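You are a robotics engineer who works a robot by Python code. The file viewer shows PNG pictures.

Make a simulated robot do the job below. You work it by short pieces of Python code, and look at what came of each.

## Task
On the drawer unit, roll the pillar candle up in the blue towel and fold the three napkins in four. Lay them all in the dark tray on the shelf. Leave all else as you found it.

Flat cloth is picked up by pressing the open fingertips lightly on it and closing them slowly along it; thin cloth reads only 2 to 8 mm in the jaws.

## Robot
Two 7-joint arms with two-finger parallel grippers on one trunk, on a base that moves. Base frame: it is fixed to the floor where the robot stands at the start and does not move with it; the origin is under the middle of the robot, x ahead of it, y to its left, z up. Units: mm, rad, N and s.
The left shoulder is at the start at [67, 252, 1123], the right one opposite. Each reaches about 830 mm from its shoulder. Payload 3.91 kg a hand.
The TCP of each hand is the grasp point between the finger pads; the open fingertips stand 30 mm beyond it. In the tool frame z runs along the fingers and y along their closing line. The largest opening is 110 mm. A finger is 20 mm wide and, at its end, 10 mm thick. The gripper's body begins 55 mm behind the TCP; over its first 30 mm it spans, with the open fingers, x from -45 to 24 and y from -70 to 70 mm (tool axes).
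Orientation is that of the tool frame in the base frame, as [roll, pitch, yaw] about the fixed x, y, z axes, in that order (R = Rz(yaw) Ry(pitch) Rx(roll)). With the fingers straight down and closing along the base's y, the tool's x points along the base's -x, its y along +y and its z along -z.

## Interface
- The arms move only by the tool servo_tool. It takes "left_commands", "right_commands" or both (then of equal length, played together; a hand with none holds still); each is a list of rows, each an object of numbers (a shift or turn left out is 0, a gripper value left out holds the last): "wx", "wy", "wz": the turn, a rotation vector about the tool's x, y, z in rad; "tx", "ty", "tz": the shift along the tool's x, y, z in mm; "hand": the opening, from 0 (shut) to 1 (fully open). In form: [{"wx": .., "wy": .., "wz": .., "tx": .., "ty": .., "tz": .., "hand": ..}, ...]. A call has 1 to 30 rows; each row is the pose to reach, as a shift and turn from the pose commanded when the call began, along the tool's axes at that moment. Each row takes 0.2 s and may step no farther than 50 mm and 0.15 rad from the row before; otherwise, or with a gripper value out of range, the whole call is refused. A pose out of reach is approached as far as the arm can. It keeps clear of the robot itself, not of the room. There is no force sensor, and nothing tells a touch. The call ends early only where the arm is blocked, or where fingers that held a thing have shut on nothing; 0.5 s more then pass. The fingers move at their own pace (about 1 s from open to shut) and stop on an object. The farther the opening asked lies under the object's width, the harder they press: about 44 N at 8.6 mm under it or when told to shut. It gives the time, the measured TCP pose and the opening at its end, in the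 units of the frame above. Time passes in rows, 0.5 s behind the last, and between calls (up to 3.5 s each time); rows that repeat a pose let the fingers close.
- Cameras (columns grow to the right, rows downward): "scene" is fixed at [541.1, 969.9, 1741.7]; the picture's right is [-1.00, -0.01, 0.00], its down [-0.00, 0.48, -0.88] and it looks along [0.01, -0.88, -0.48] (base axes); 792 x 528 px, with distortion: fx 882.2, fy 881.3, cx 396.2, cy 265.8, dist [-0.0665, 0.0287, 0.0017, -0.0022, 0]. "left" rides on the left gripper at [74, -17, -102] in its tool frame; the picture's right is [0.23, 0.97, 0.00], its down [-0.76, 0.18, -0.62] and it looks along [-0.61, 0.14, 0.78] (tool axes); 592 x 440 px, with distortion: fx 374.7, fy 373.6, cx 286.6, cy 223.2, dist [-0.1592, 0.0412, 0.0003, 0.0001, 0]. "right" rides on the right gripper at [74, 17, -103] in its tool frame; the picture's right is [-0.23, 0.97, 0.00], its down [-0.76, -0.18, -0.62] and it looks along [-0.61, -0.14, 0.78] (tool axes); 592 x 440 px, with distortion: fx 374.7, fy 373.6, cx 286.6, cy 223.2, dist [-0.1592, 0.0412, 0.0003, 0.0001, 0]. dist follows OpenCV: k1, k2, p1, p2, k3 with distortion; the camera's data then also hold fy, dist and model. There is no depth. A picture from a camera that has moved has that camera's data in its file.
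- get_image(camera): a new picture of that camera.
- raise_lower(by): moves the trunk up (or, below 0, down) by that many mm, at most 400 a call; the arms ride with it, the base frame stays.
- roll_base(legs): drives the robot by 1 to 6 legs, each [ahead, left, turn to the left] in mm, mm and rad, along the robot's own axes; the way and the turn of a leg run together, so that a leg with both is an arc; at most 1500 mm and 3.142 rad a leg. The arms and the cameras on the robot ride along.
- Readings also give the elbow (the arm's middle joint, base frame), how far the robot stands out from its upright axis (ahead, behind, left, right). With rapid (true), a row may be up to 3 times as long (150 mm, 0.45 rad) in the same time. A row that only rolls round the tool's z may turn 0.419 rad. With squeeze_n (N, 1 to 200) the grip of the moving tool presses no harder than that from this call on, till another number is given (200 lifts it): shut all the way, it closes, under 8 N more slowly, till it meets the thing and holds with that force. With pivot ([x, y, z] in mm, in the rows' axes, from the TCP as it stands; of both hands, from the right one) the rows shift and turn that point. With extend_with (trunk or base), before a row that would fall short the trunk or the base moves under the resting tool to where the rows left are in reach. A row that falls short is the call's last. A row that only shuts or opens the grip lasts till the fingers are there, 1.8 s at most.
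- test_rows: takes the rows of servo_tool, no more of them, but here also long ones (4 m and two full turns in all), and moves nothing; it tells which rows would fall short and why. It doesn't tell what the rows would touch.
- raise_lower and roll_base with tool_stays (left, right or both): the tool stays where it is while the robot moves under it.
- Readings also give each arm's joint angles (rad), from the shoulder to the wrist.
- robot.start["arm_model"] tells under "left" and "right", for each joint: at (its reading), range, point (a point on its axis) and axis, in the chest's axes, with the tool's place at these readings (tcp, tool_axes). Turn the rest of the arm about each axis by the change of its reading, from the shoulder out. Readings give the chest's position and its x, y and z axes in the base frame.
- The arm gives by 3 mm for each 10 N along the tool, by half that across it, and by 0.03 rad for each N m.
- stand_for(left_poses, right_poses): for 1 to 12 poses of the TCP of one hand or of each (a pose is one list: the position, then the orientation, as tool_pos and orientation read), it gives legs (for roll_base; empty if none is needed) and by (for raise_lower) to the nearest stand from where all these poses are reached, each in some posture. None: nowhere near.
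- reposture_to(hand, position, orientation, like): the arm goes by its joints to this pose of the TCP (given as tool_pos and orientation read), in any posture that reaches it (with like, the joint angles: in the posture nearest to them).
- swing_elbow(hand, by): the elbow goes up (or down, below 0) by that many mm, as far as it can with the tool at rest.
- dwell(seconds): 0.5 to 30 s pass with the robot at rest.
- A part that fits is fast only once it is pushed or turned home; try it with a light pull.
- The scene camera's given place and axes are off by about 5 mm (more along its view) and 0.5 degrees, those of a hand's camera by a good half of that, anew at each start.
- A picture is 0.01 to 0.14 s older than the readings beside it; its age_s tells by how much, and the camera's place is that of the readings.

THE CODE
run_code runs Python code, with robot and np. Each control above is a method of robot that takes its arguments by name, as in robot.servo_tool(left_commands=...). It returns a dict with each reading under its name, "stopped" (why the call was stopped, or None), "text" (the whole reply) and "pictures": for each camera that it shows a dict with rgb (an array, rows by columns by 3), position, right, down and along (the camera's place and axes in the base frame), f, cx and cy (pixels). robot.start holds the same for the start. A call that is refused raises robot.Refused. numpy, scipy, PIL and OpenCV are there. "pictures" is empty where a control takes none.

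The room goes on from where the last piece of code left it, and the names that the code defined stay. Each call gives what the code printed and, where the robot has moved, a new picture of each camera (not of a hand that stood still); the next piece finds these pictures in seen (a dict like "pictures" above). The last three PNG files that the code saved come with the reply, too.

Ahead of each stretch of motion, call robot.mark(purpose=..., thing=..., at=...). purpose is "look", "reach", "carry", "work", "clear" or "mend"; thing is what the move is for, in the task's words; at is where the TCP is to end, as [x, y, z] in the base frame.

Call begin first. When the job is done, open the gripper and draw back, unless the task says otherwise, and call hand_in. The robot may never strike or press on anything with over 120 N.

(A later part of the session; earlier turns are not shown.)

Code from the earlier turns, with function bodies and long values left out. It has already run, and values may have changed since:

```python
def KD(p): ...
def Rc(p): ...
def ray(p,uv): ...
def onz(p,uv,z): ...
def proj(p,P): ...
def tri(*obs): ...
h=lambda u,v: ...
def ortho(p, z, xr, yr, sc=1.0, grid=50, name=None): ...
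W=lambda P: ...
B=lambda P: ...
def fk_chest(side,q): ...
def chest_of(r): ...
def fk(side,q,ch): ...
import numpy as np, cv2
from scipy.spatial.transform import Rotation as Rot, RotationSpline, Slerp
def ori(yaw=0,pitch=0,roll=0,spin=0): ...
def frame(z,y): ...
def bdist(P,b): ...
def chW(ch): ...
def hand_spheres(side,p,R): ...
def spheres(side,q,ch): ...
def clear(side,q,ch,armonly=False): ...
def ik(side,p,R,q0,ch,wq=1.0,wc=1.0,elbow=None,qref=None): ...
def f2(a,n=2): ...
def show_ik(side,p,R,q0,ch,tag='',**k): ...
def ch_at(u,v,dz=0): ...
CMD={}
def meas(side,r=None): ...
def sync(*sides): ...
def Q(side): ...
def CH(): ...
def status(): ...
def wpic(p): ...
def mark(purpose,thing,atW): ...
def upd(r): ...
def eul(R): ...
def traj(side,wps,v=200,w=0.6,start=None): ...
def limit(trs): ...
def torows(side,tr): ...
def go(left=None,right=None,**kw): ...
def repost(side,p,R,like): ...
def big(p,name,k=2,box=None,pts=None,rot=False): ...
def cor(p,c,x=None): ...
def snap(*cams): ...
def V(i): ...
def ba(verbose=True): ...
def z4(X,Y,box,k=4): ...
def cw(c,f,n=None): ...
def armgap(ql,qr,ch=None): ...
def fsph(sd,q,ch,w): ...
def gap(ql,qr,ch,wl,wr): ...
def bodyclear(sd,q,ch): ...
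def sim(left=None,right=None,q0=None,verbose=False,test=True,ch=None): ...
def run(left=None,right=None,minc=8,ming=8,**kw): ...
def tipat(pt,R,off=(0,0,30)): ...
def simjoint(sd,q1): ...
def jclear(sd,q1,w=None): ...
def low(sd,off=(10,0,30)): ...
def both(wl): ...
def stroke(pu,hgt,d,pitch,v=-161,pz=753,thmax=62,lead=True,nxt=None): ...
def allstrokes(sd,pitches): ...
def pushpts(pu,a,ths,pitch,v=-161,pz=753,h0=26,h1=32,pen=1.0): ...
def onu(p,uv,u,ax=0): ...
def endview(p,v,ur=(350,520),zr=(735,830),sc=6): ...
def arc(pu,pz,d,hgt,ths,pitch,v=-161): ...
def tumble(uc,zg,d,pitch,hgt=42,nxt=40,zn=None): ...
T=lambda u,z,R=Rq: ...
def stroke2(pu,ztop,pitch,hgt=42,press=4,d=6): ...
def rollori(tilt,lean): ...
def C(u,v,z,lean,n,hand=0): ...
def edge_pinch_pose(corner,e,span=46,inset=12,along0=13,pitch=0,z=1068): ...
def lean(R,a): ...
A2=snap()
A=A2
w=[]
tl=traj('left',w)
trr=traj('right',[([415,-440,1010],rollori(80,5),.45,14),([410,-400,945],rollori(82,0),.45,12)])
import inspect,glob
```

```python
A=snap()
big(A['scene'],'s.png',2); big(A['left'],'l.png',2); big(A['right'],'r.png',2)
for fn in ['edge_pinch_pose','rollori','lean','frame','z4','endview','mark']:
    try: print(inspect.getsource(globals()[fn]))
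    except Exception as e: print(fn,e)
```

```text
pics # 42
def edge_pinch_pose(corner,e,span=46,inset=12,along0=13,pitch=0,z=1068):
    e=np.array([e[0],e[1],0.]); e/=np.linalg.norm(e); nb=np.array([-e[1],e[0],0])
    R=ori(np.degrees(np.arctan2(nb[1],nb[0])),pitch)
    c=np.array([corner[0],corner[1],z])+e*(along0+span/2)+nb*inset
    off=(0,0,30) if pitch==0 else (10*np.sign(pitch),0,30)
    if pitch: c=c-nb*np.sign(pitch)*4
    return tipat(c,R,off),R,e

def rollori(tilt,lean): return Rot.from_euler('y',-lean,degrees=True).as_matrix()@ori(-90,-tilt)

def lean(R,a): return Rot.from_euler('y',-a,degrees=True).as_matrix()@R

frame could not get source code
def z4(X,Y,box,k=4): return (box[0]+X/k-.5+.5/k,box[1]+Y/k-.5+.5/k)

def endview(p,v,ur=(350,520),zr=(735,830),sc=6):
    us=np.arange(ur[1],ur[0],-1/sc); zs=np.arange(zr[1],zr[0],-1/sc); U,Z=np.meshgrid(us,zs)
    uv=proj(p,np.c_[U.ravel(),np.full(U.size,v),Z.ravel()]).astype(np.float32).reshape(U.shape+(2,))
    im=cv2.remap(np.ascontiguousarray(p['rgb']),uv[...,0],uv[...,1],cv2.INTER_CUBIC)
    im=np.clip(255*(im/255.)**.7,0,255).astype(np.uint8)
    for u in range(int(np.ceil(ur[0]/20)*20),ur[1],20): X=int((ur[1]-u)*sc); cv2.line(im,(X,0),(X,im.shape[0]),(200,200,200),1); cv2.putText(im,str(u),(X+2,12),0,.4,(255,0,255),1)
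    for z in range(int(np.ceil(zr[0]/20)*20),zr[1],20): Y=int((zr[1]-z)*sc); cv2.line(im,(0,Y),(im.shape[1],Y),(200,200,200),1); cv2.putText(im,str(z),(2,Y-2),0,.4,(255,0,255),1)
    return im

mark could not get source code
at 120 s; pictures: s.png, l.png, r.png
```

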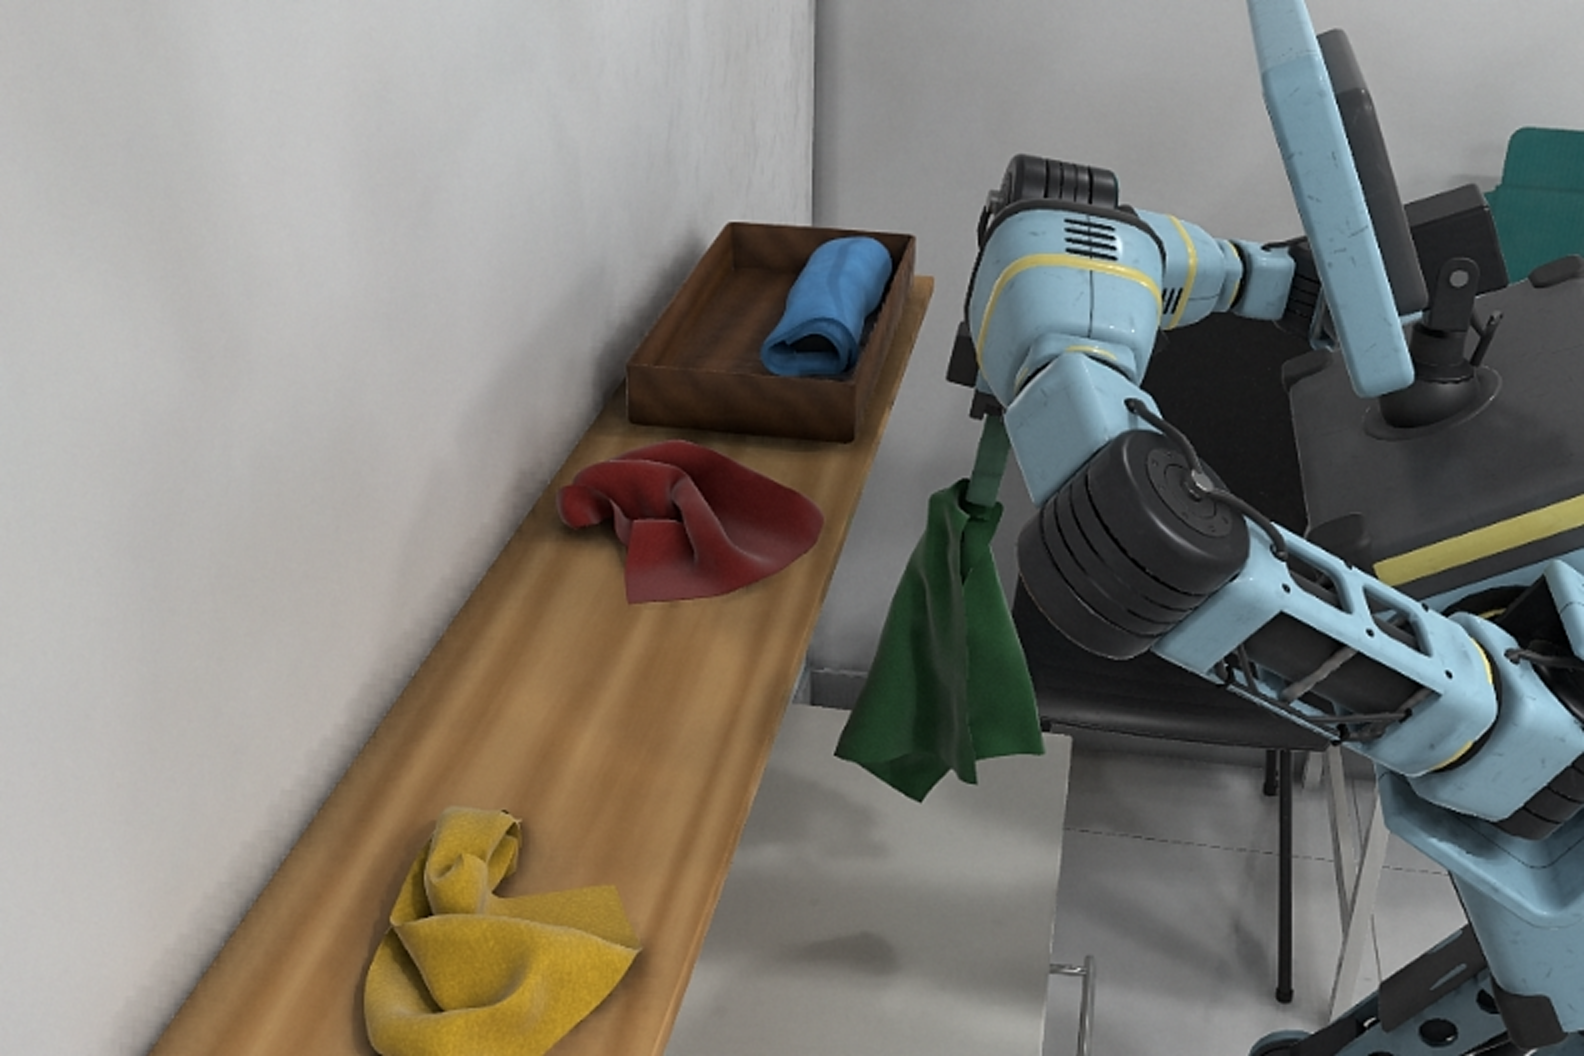

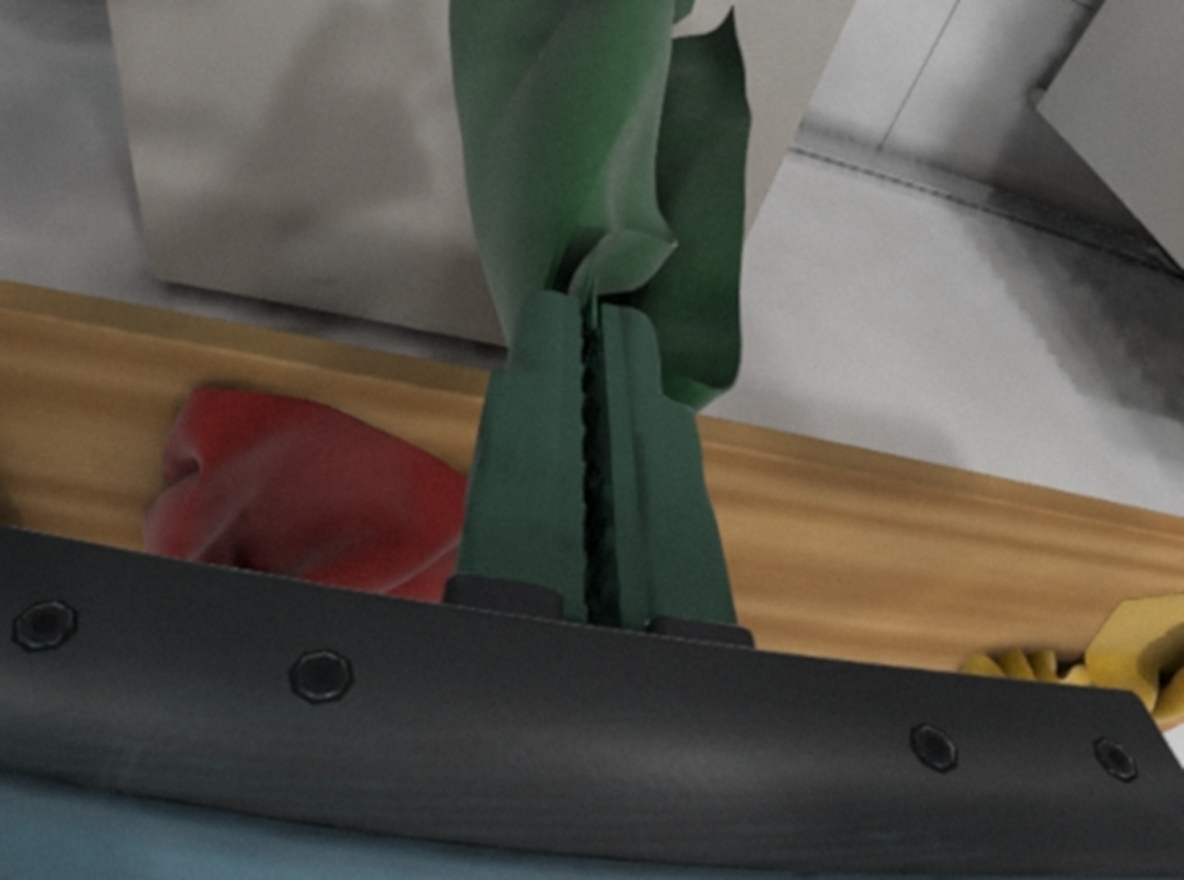

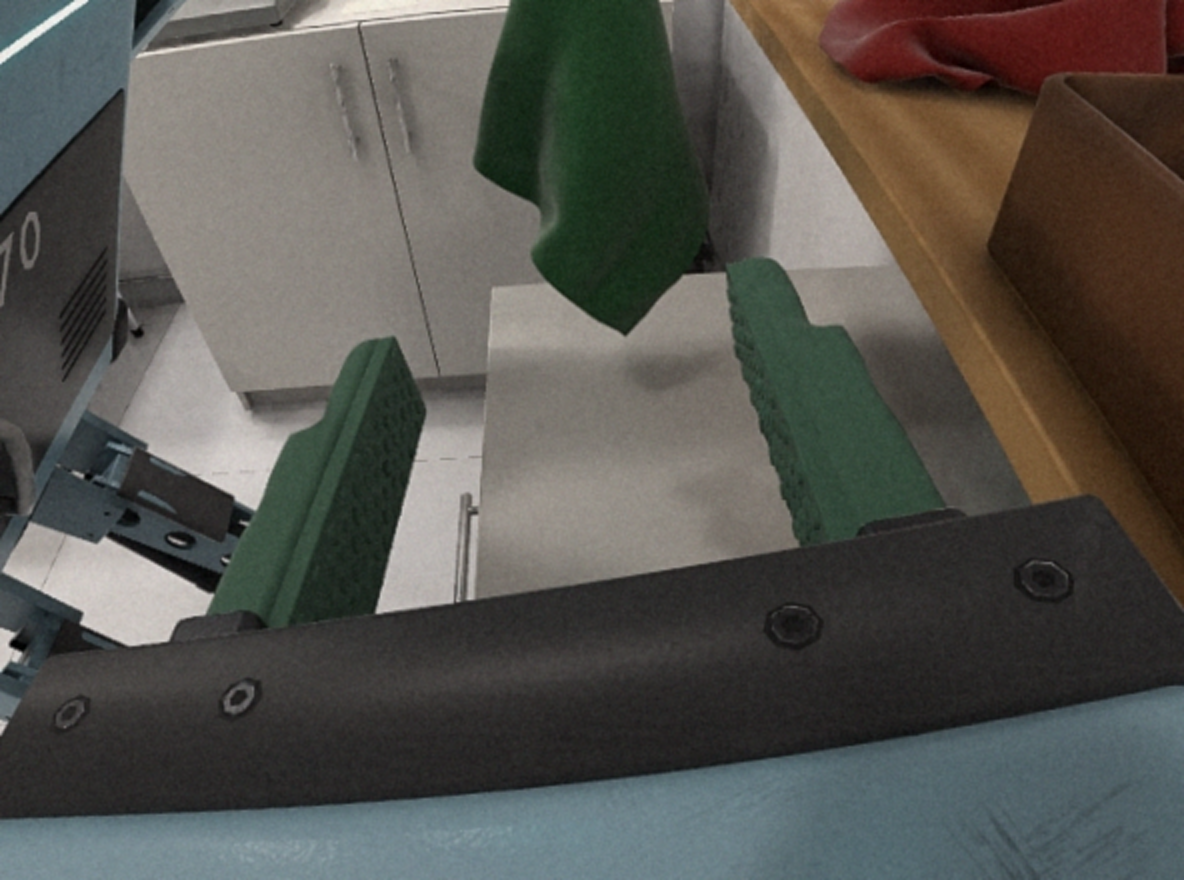

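```python
def torows(side,tr):
    p0,R0_,_=CMD[side]; rows=[]; wp=np.zeros(3)
    for p,R,hh in tr:
        t=R0_.T@(p-p0); w=Rot.from_matrix(R0_.T@R).as_rotvec(); a=np.linalg.norm(w)
        if a>1e-6:
            w2=w-2*np.pi*w/a
            if np.linalg.norm(w2-wp)<np.linalg.norm(w-wp): w=w2
        wp=w
        rows.append(dict(wx=float(w[0]),wy=float(w[1]),wz=float(w[2]),tx=float(t[0]),ty=float(t[1]),tz=float(t[2]),hand=float(np.clip(hh,0,1))))
    return rows
def trap(n,r=3):
    v=np.minimum(1,np.minimum(np.arange(1,n+1),np.arange(n,0,-1))/(r+1.)); return np.cumsum(v)/v.sum()
p0=CMD['left'][0]; p1=np.array([425,-170,1180.])
s=trap(30)
L=[(p0+(p1-p0)*f,lean(ori(-208*f),10-7*f),0.) for f in s]
Rr=traj('right',[((410,-400,945),rollori(82,0),.45,22)])
o=sim(L,Rr); print(o['ok'])
```

```text
sim left 30 rows; end q [2.60 0.20 -1.47 1.55 2.05 -1.76 -2.21] el [347 122 1295] err 0.0 margin (0.23, 6, 0) {'body': (48, 3)}
sim right 30 rows; end q [1.35 1.33 -1.23 1.93 -0.26 0.94 -1.80] el [153 -734 1059] err 0.0 margin (0.57, 4, 17) {'shelf': (47, 2), 'tray': (64, 0)}
  arm gap (278, 29)
True
at 120 s; pictures: scene
```

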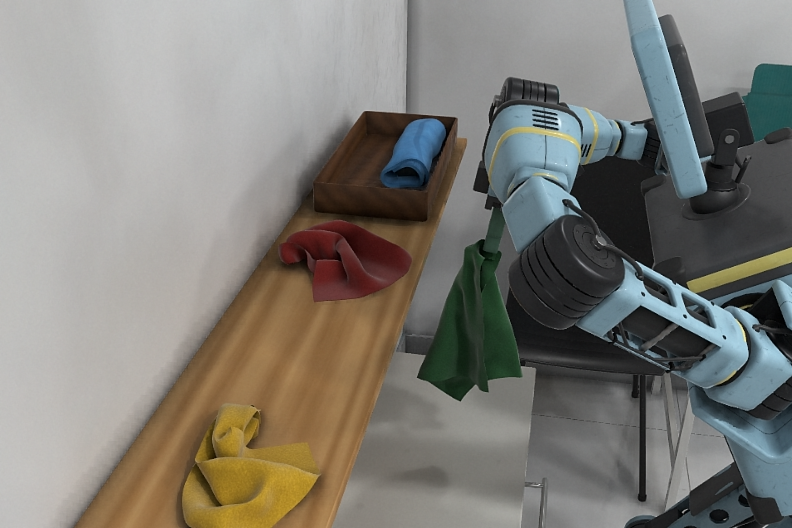

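```python
mark('reach','green napkin',(410,-400,945))
go(L,Rr); status()
upd(robot.dwell(seconds=2))
A=snap()
big(A['scene'],'s.png',3,(330,130,630,450)); big(A['left'],'l.png',2); big(A['right'],'r.png',2)
```

```text
t 127.0 stopped None chest [46 -166 1132] pitch 28.0
  left [425.2 -169.3 1179.7] z [0.05 -0.00 -1.00] y [-0.47 -0.88 -0.02] w 2.6 dcmd [0.2 0.7 -0.3] 0.003 q [2.52 0.19 -1.38 1.55 1.98 -1.83 -2.18] el [358 120 1276] {}
  right [410.1 -399.2 945.1] z [-0.00 0.99 -0.14] y [1.00 0.00 -0.00] w 50.2 dcmd [0.1 0.8 0.1] 0.002 q [1.42 1.33 -1.30 1.93 -0.24 0.94 -1.81] el [155 -734 1064] {}
pics # 43
at 129 s; pictures: scene, right, left, s.png, l.png, r.png
```

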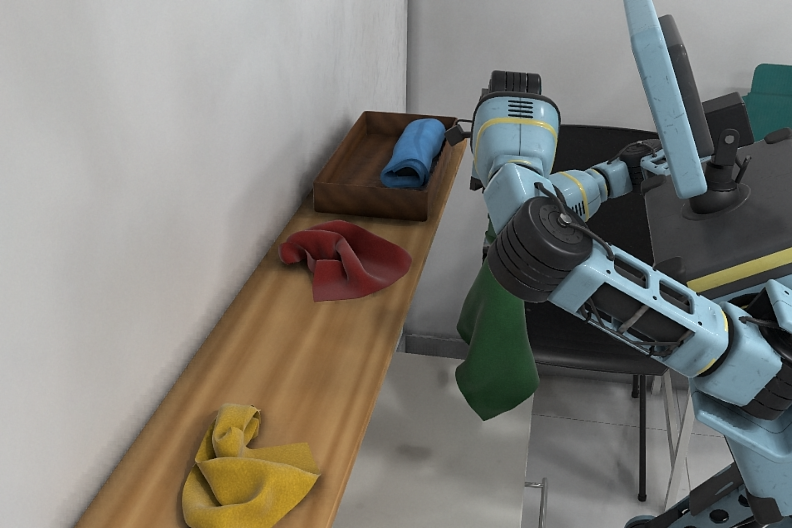

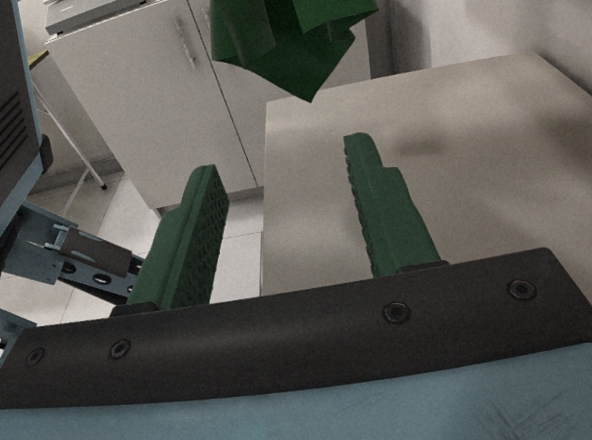

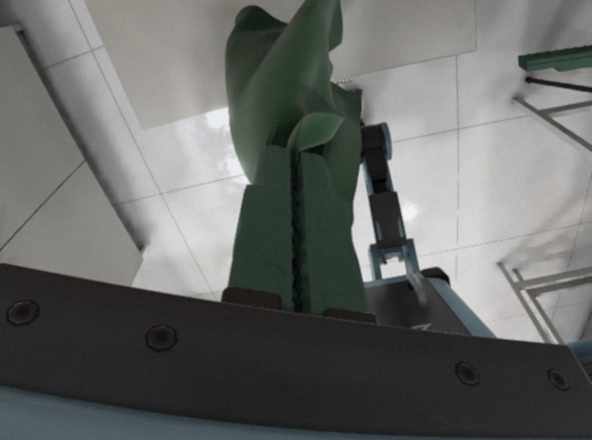

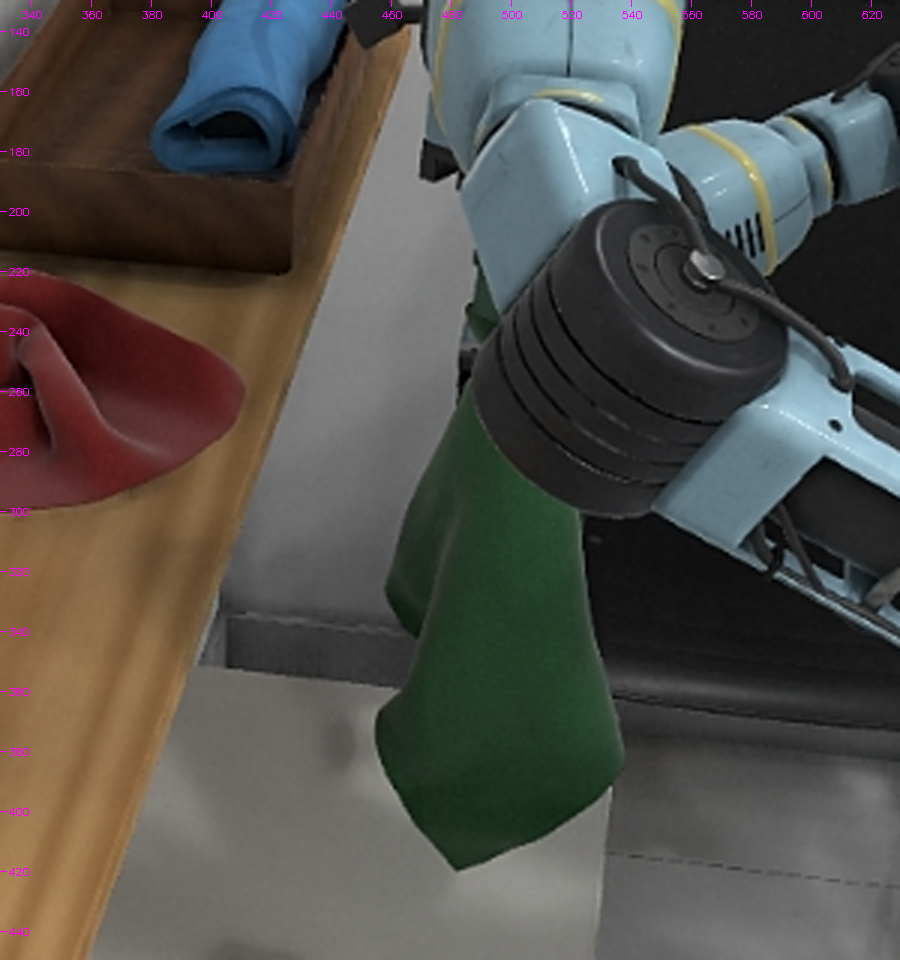

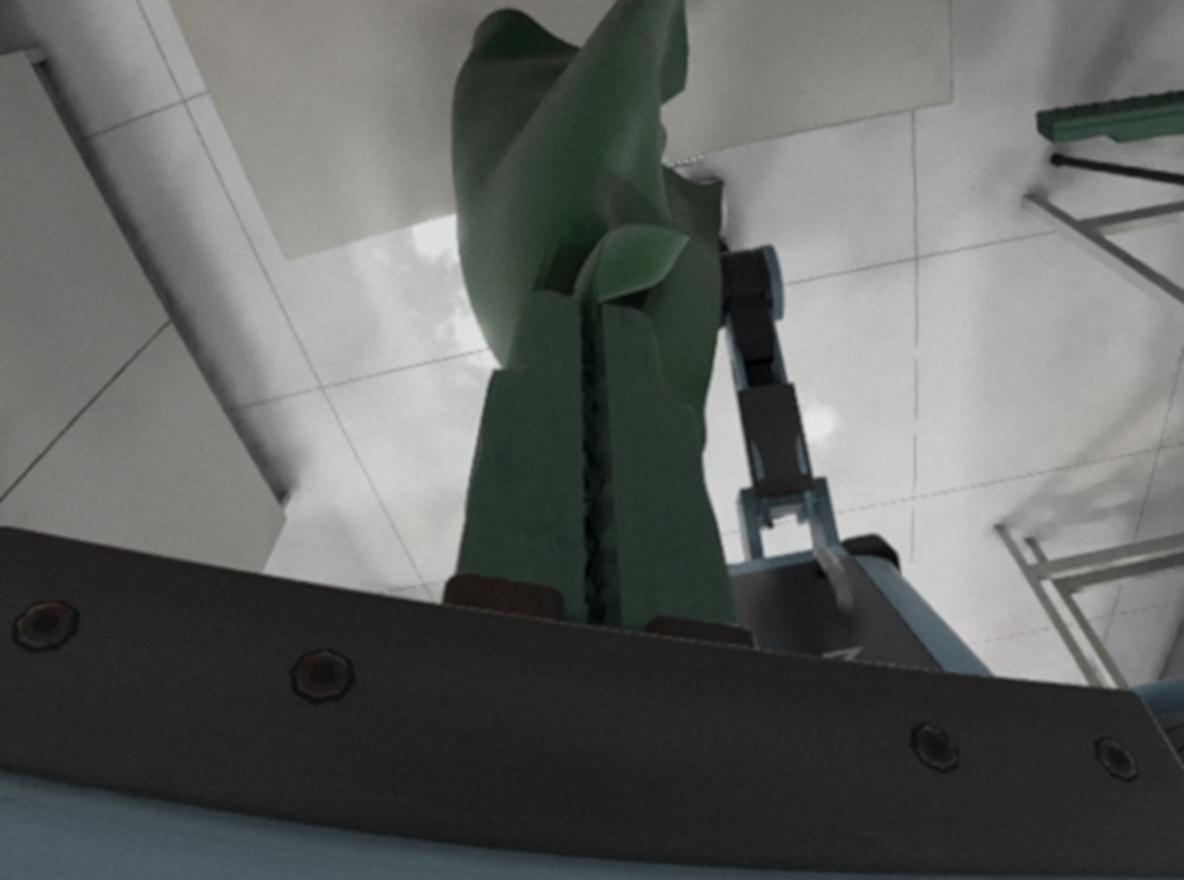

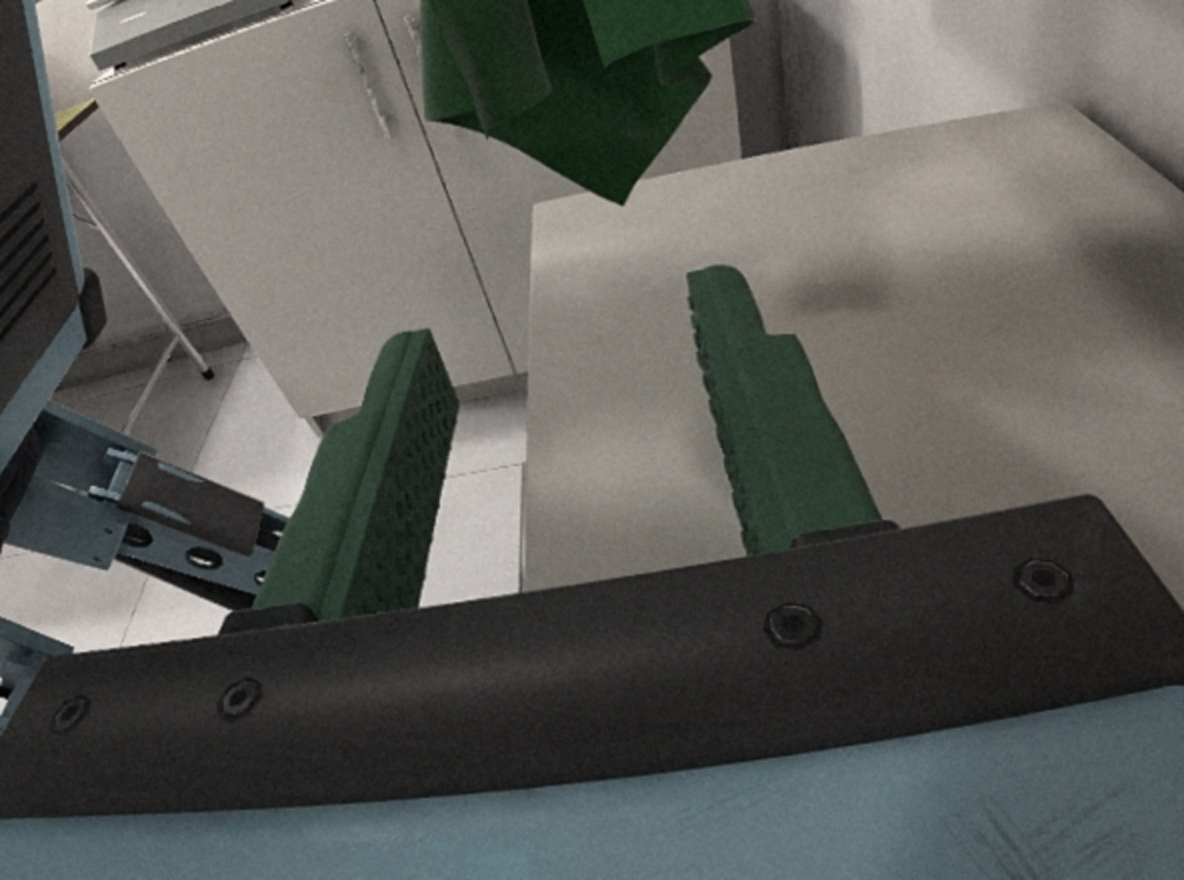

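```python
def gam(p,g=.55):
    d=dict(p); d['rgb']=np.clip(255*(p['rgb']/255.)**g,0,255).astype(np.uint8); return d
A2=snap()
big(gam(A2['right']),'r.png',6,(190,0,400,120)); big(gam(A2['left']),'l.png',6,(215,0,385,150))
print(np.abs(A2['right']['rgb'].astype(int)-A['right']['rgb'])[0:110,200:390].mean())
```

```text
pics # 44
5.121355661881978
at 129 s; pictures: r.png, l.png
```

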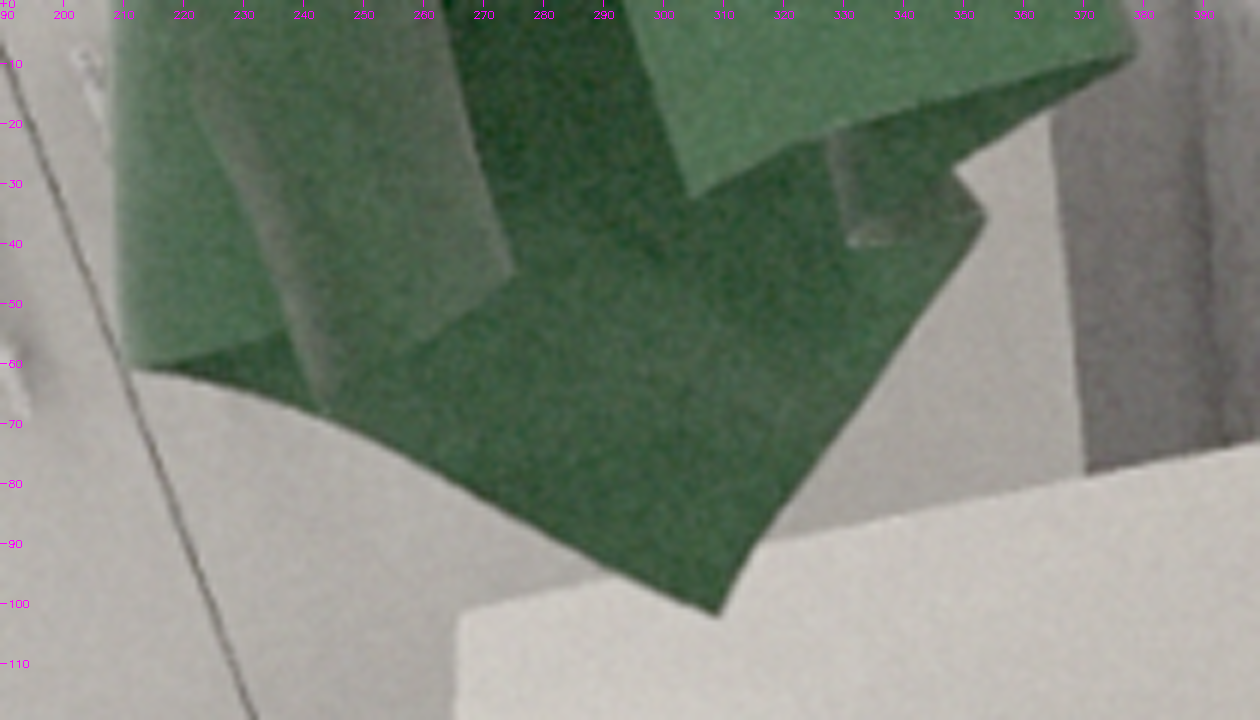

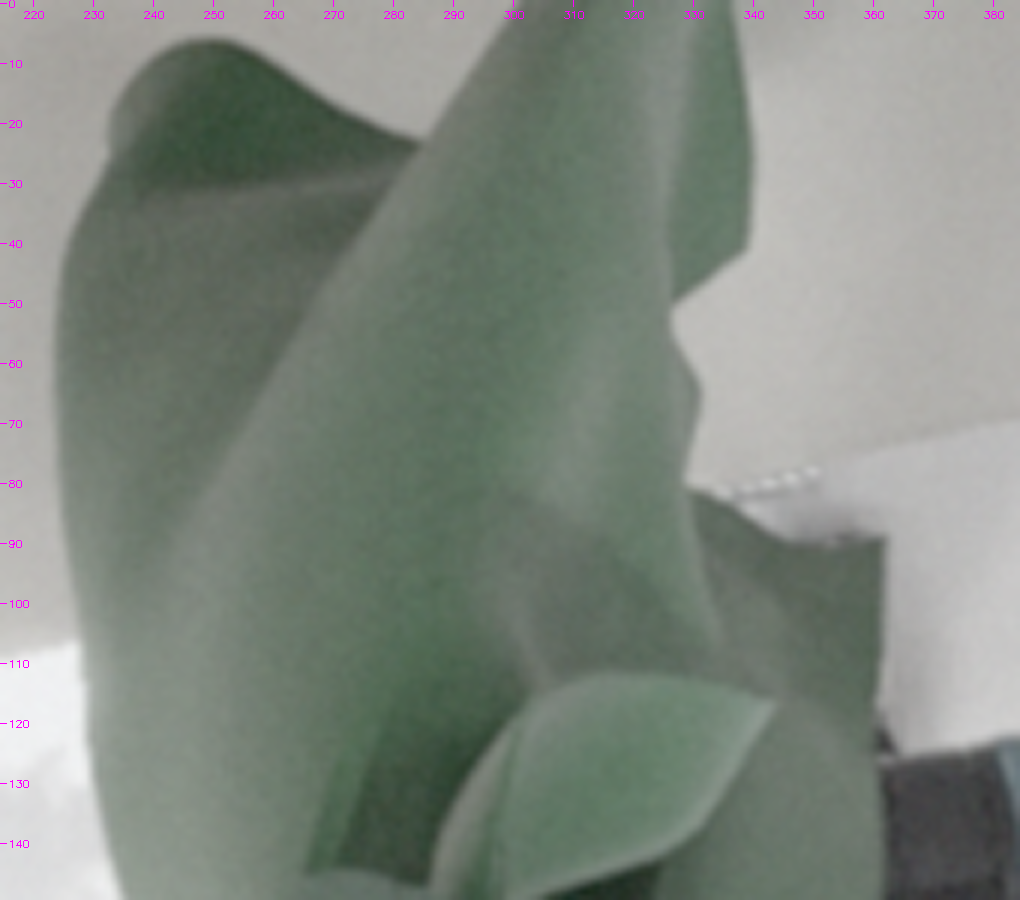

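```python
A=A2
for rn,ru in dict(a=(275,45),b=(243,67),c=(304.5,32),d=(211,61),e=(379,8),f=(309,102),g=(354,35),h=(331,40)).items():
    for ln,lu in dict(p=(362,89),q=(339,41),r=(331,66),s=(250,6),t=(352,90)).items():
        P,e=tri((A['right'],ru),(A['left'],lu))[:2]
        if np.max(np.abs(e))<7: print(rn,ln,f2(P,0),np.round(e,1), 'dist from tips',round(np.linalg.norm(P-[427,-170,1150])))
for rn,ru in dict(d=(211,61),e=(379,8),f=(309,102),g=(354,35)).items():
    for ln,lu in dict(p=(482,419),q=(537,386),r=(455,372),s=(458,326)).items():
        P,e=tri((A['right'],ru),(A['scene'],lu))[:2]
        if np.max(np.abs(e))<7: print('scene',rn,ln,f2(P,0),np.round(e,1), 'dist from tips',round(np.linalg.norm(P-[427,-170,1150])))
```

```text
a r [408 -201 929] [1.5 1.5] dist from tips 224
b p [382 -225 928] [0.2 0.2] dist from tips 233
b t [381 -216 924] [0.7 0.7] dist from tips 235
c q [430 -212 937] [0.1 0.1] dist from tips 217
f q [422 -216 883] [0.8 0.8] dist from tips 271
g s [474 -142 901] [0.5 0.5] dist from tips 255
scene d q [340 -131 904] [4. 4.] dist from tips 264
scene e s [484 -219 945] [0.7 0.7] dist from tips 218
scene f p [424 -121 831] [4.2 4.2] dist from tips 322
scene g r [476 -144 902] [2.7 2.7] dist from tips 254
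at 129 s; pictures: none, as the robot has not moved
```

```python
O=V(42)
big(gam(O['scene'],.5),'s.png',6,(405,225,535,410)); big(gam(O['left'],.5),'l.png',4,(215,0,400,220))
im=A['right']['rgb'].astype(float)+V(43)['right']['rgb']
d=dict(A['right']); d['rgb']=np.clip((im/2-10)*3.2,0,255).astype(np.uint8); big(d,'r.png',8,(200,0,320,90))
```

```text
at 129 s; pictures: s.png, l.png, r.png
```

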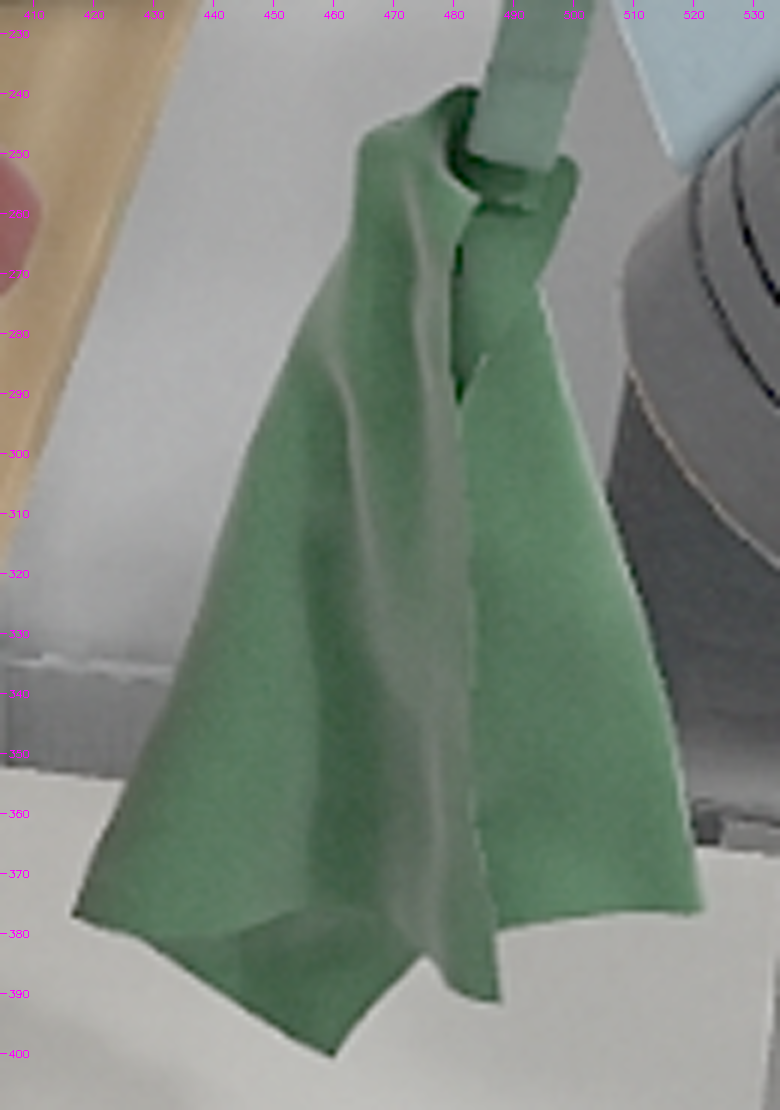

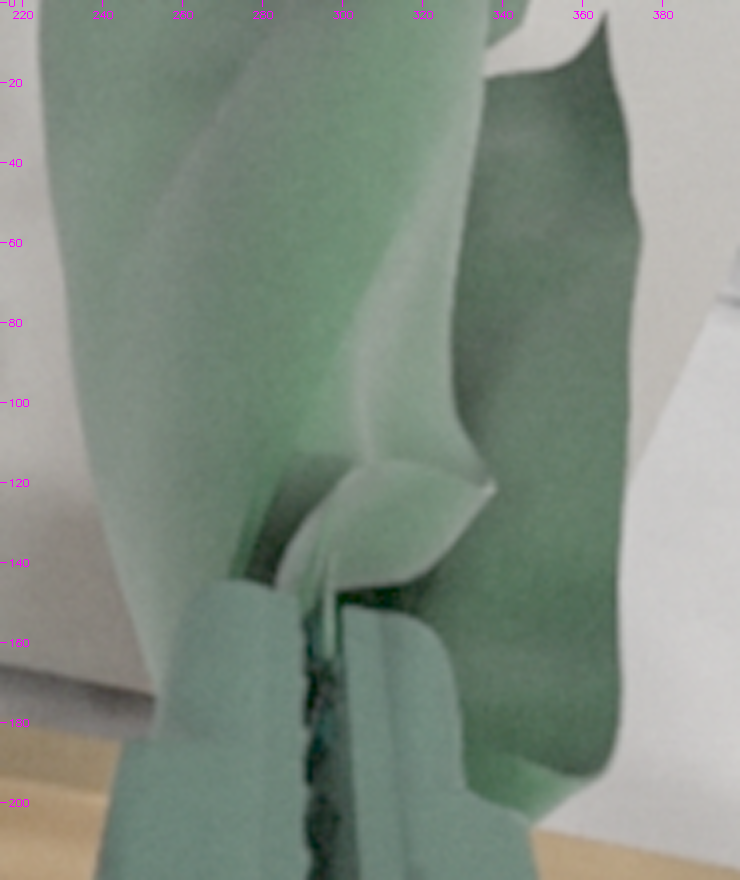

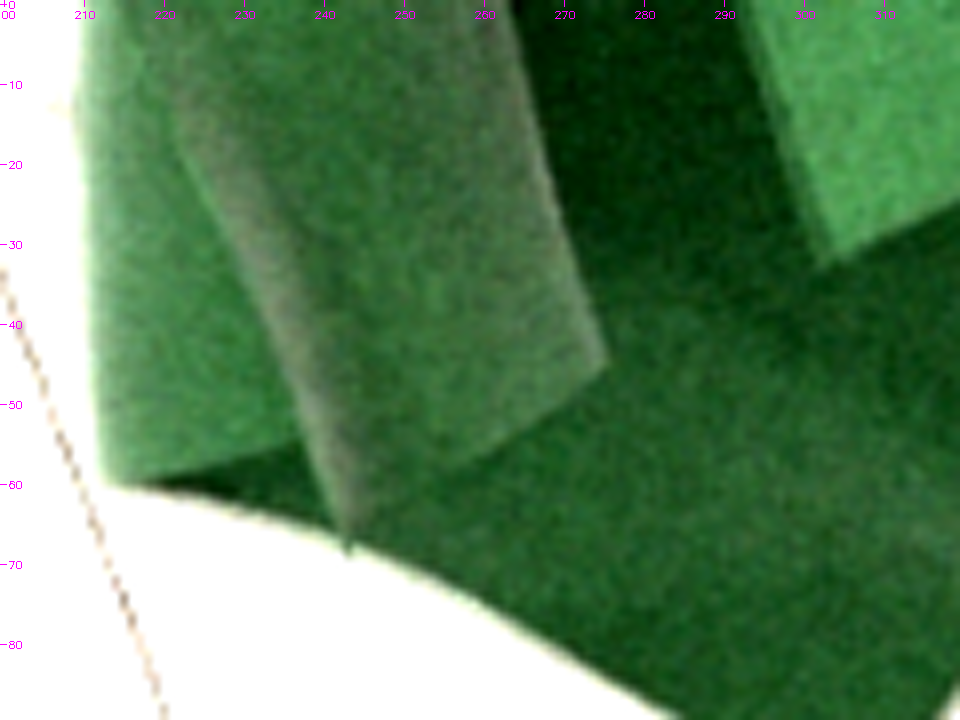

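```python
def match(p1,c1,p2,c2,n=60):
    c2=np.array(c2,float); s=np.r_[0,np.cumsum(np.linalg.norm(np.diff(c2,axis=0),axis=1))]; t=np.linspace(0,s[-1],n)
    C=np.c_[np.interp(t,s,c2[:,0]),np.interp(t,s,c2[:,1])]
    for a in c1:
        rs=[tri((p1,a),(p2,tuple(c)))[:2] for c in C]; k=int(np.argmin([np.max(np.abs(r[1])) for r in rs]))
        print(a,f2(C[k],0),f2(rs[k][0],0),np.round(rs[k][1],1))
match(A['right'],[(243,67),(236,47),(229,31),(222,16)],A['left'],[(362,89),(361,105),(360,120),(362,135),(361,160),(357,190)])
print([f2(onz(A['left'],u,927),0) for u in [(362,89),(352,90),(345,89),(337,84),(330,81)]])
print([f2(onz(A['right'],u,927),0) for u in [(243,67),(247,61),(256,57),(266,51),(275,45)]])
def Rz(a): return Rot.from_euler('z',a,degrees=True).as_matrix()
for tilt in (90,100,110,120):
  for az in (90,70):
    R=Rz(az-90)@rollori(tilt,0); show_ik('right',tipat((390,-208,942),R),R,Q('right'),CH(),tag=f'{tilt} {az}',wq=20,wc=0)
```

```text
(243, 67) [362 89] [382 -225 928] [0.2 0.2]
(236, 47) [362 94] [381 -222 942] [0.2 0.2]
(229, 31) [361 101] [379 -220 954] [0.1 0.1]
(222, 16) [361 108] [377 -217 964] [0.3 0.3]
['[381 -225 927]', '[382 -216 927]', '[385 -210 927]', '[391 -203 927]', '[395 -197 927]']
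['[381 -223 927]', '[384 -214 927]', '[391 -210 927]', '[399 -203 927]', '[406 -195 927]']
90 90 right [1.36 1.00 -1.33 2.09 -0.26 0.51 -1.84] err 0.1 0.000 elbow [224 -683 996] {'shelf': 115, 'unit': 144, 'wall': 342, 'tray': 139}
90 70 right [1.05 1.03 -1.13 2.33 -0.31 0.04 -1.92] err 0.2 0.001 elbow [177 -690 965] {'shelf': 150, 'unit': 146, 'wall': 378, 'tray': 181}
100 90 right [1.17 0.94 -1.20 2.02 -0.12 0.62 -2.05] err 0.1 0.000 elbow [211 -670 959] {'shelf': 123, 'unit': 105, 'wall': 342, 'tray': 149}
100 70 right [0.75 0.90 -0.87 2.24 -0.22 0.23 -2.14] err 0.2 0.001 elbow [140 -665 911] {'shelf': 161, 'unit': 108, 'wall': 376, 'tray': 192}
110 90 right [1.05 0.86 -1.13 1.93 -0.01 0.76 -2.20] err 0.1 0.001 elbow [202 -652 927] {'shelf': 136, 'unit': 68, 'wall': 342, 'tray': 163}
110 70 right [0.63 0.78 -0.78 2.13 -0.10 0.42 -2.35] err 0.2 0.001 elbow [121 -638 877] {'shelf': 172, 'unit': 71, 'wall': 373, 'tray': 203}
120 90 right [0.97 0.76 -1.09 1.83 0.07 0.91 -2.31] err 0.1 0.001 elbow [196 -629 899] {'shelf': 153, 'unit': 33, 'wall': 342, 'tray': 180}
120 70 right [0.61 0.69 -0.79 2.02 0.03 0.61 -2.52] err 0.2 0.001 elbow [117 -614 857] {'shelf': 182, 'unit': 36, 'wall': 368, 'tray': 214}
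at 129 s; pictures: none, as the robot has not moved
```

```python
Rg=Rz(-10)@rollori(104,0); tipB=np.array([387,-203,943.])
pg=tipat(tipB,Rg); pre=pg-Rg[:,2]*50
mark('reach','green napkin',pg)
run(right=traj('right',[(pre,Rg,.40,7)]))
A=snap()
big(gam(A['right']),'r.png',4,(180,0,420,230),pts=[(381,-224,928),(430,-212,937),tipB]); big(gam(A['left']),'l.png',4,(260,0,480,200),pts=[(381,-224,928),(430,-212,937),tipB])
```

```text
sim right 7 rows; end q [0.99 1.07 -1.15 2.09 0.17 0.62 -2.43] el [163 -696 966] err 0.0 margin (0.42, 4, 6) {}
  arm gap (227, 6)
t 131.2 stopped None chest [46 -166 1131] pitch 28.0
  left [425.1 -168.9 1179.7] z [0.05 -0.00 -1.00] y [-0.47 -0.88 -0.02] w 2.6 dcmd [0.1 1.1 -0.3] 0.003 q [2.52 0.19 -1.38 1.55 1.98 -1.83 -2.18] el [358 120 1276] {}
  right [373.5 -278.9 923.5] z [0.17 0.95 0.24] y [0.98 -0.18 0.00] w 44.2 dcmd [-0.0 0.6 -0.1] 0.003 q [1.00 1.07 -1.16 2.10 0.19 0.61 -2.45] el [164 -697 967] {}
pics # 45
at 131 s; pictures: scene, right, r.png, l.png
```

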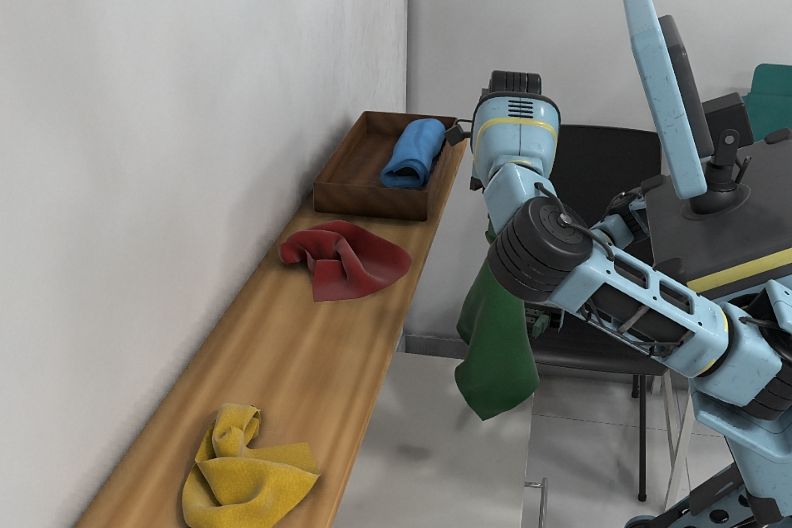

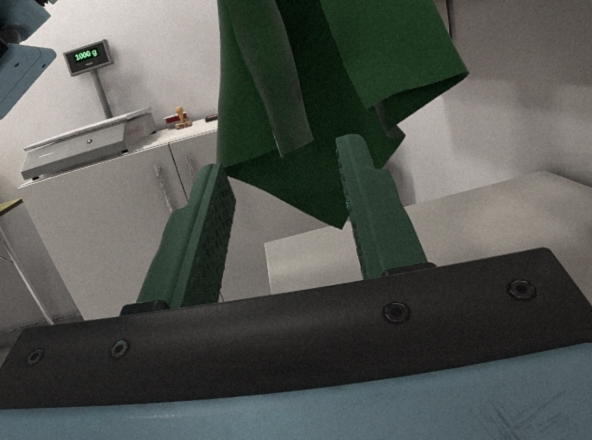

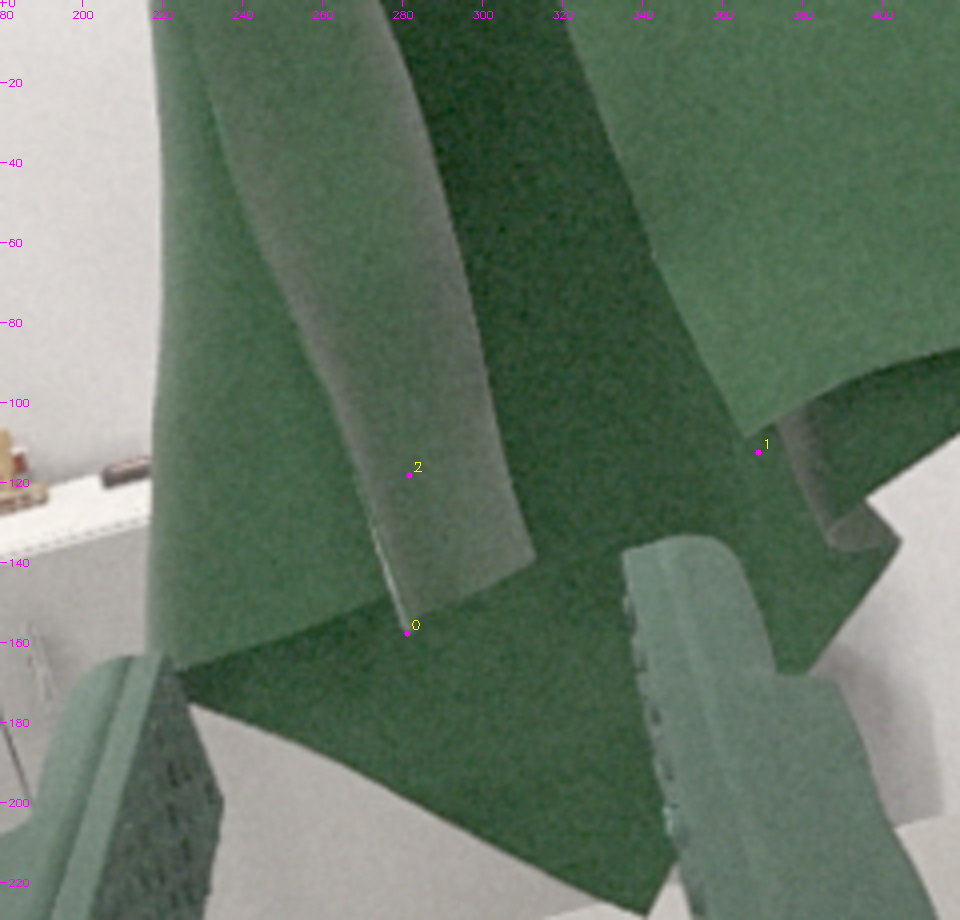

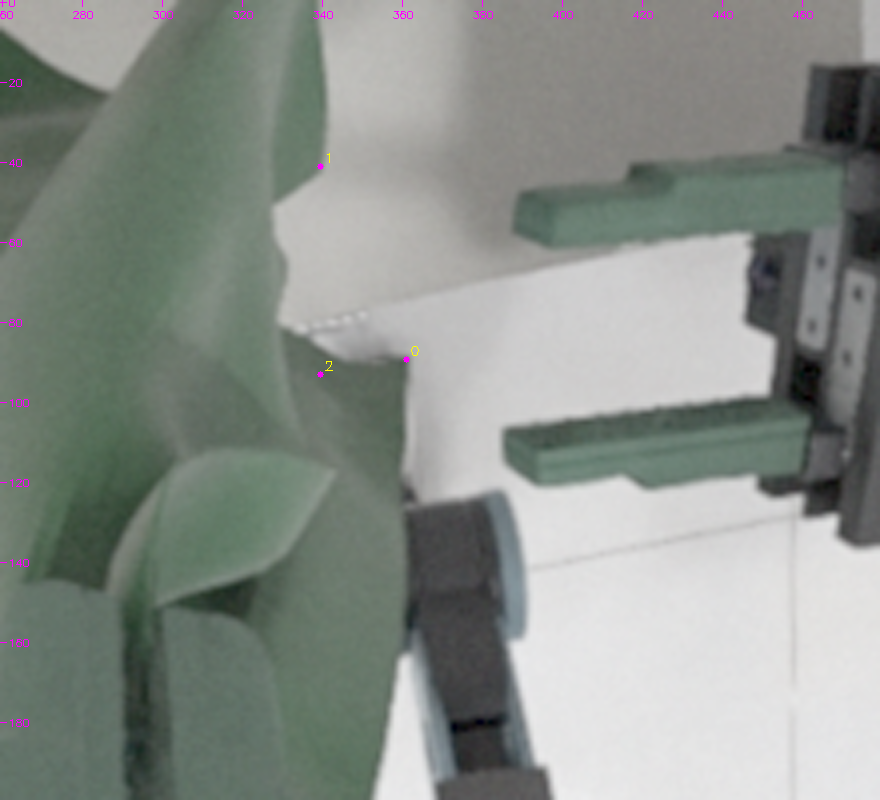

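```python
go(right=traj('right',[(pg,Rg,.38,3),(None,None,0,1)])); status()
A=snap()
big(gam(A['right']),'r.png',4,(180,0,420,230)); big(gam(A['left']),'l.png',4,(260,0,480,200))
```

```text
t 132.8 stopped None chest [46 -166 1131] pitch 28.0
  left [425.1 -169.1 1179.6] z [0.05 -0.00 -1.00] y [-0.47 -0.88 -0.02] w 2.6 dcmd [0.1 0.9 -0.4] 0.003 q [2.52 0.19 -1.38 1.55 1.98 -1.83 -2.18] el [358 120 1276] {}
  right [382.1 -231.0 935.5] z [0.17 0.96 0.24] y [0.98 -0.17 0.00] w 1.7 dcmd [0.1 0.6 -0.2] 0.003 q [1.04 0.94 -1.17 2.11 0.15 0.47 -2.42] el [189 -671 942] {}
pics # 46
at 133 s; pictures: scene, right, r.png, l.png
```

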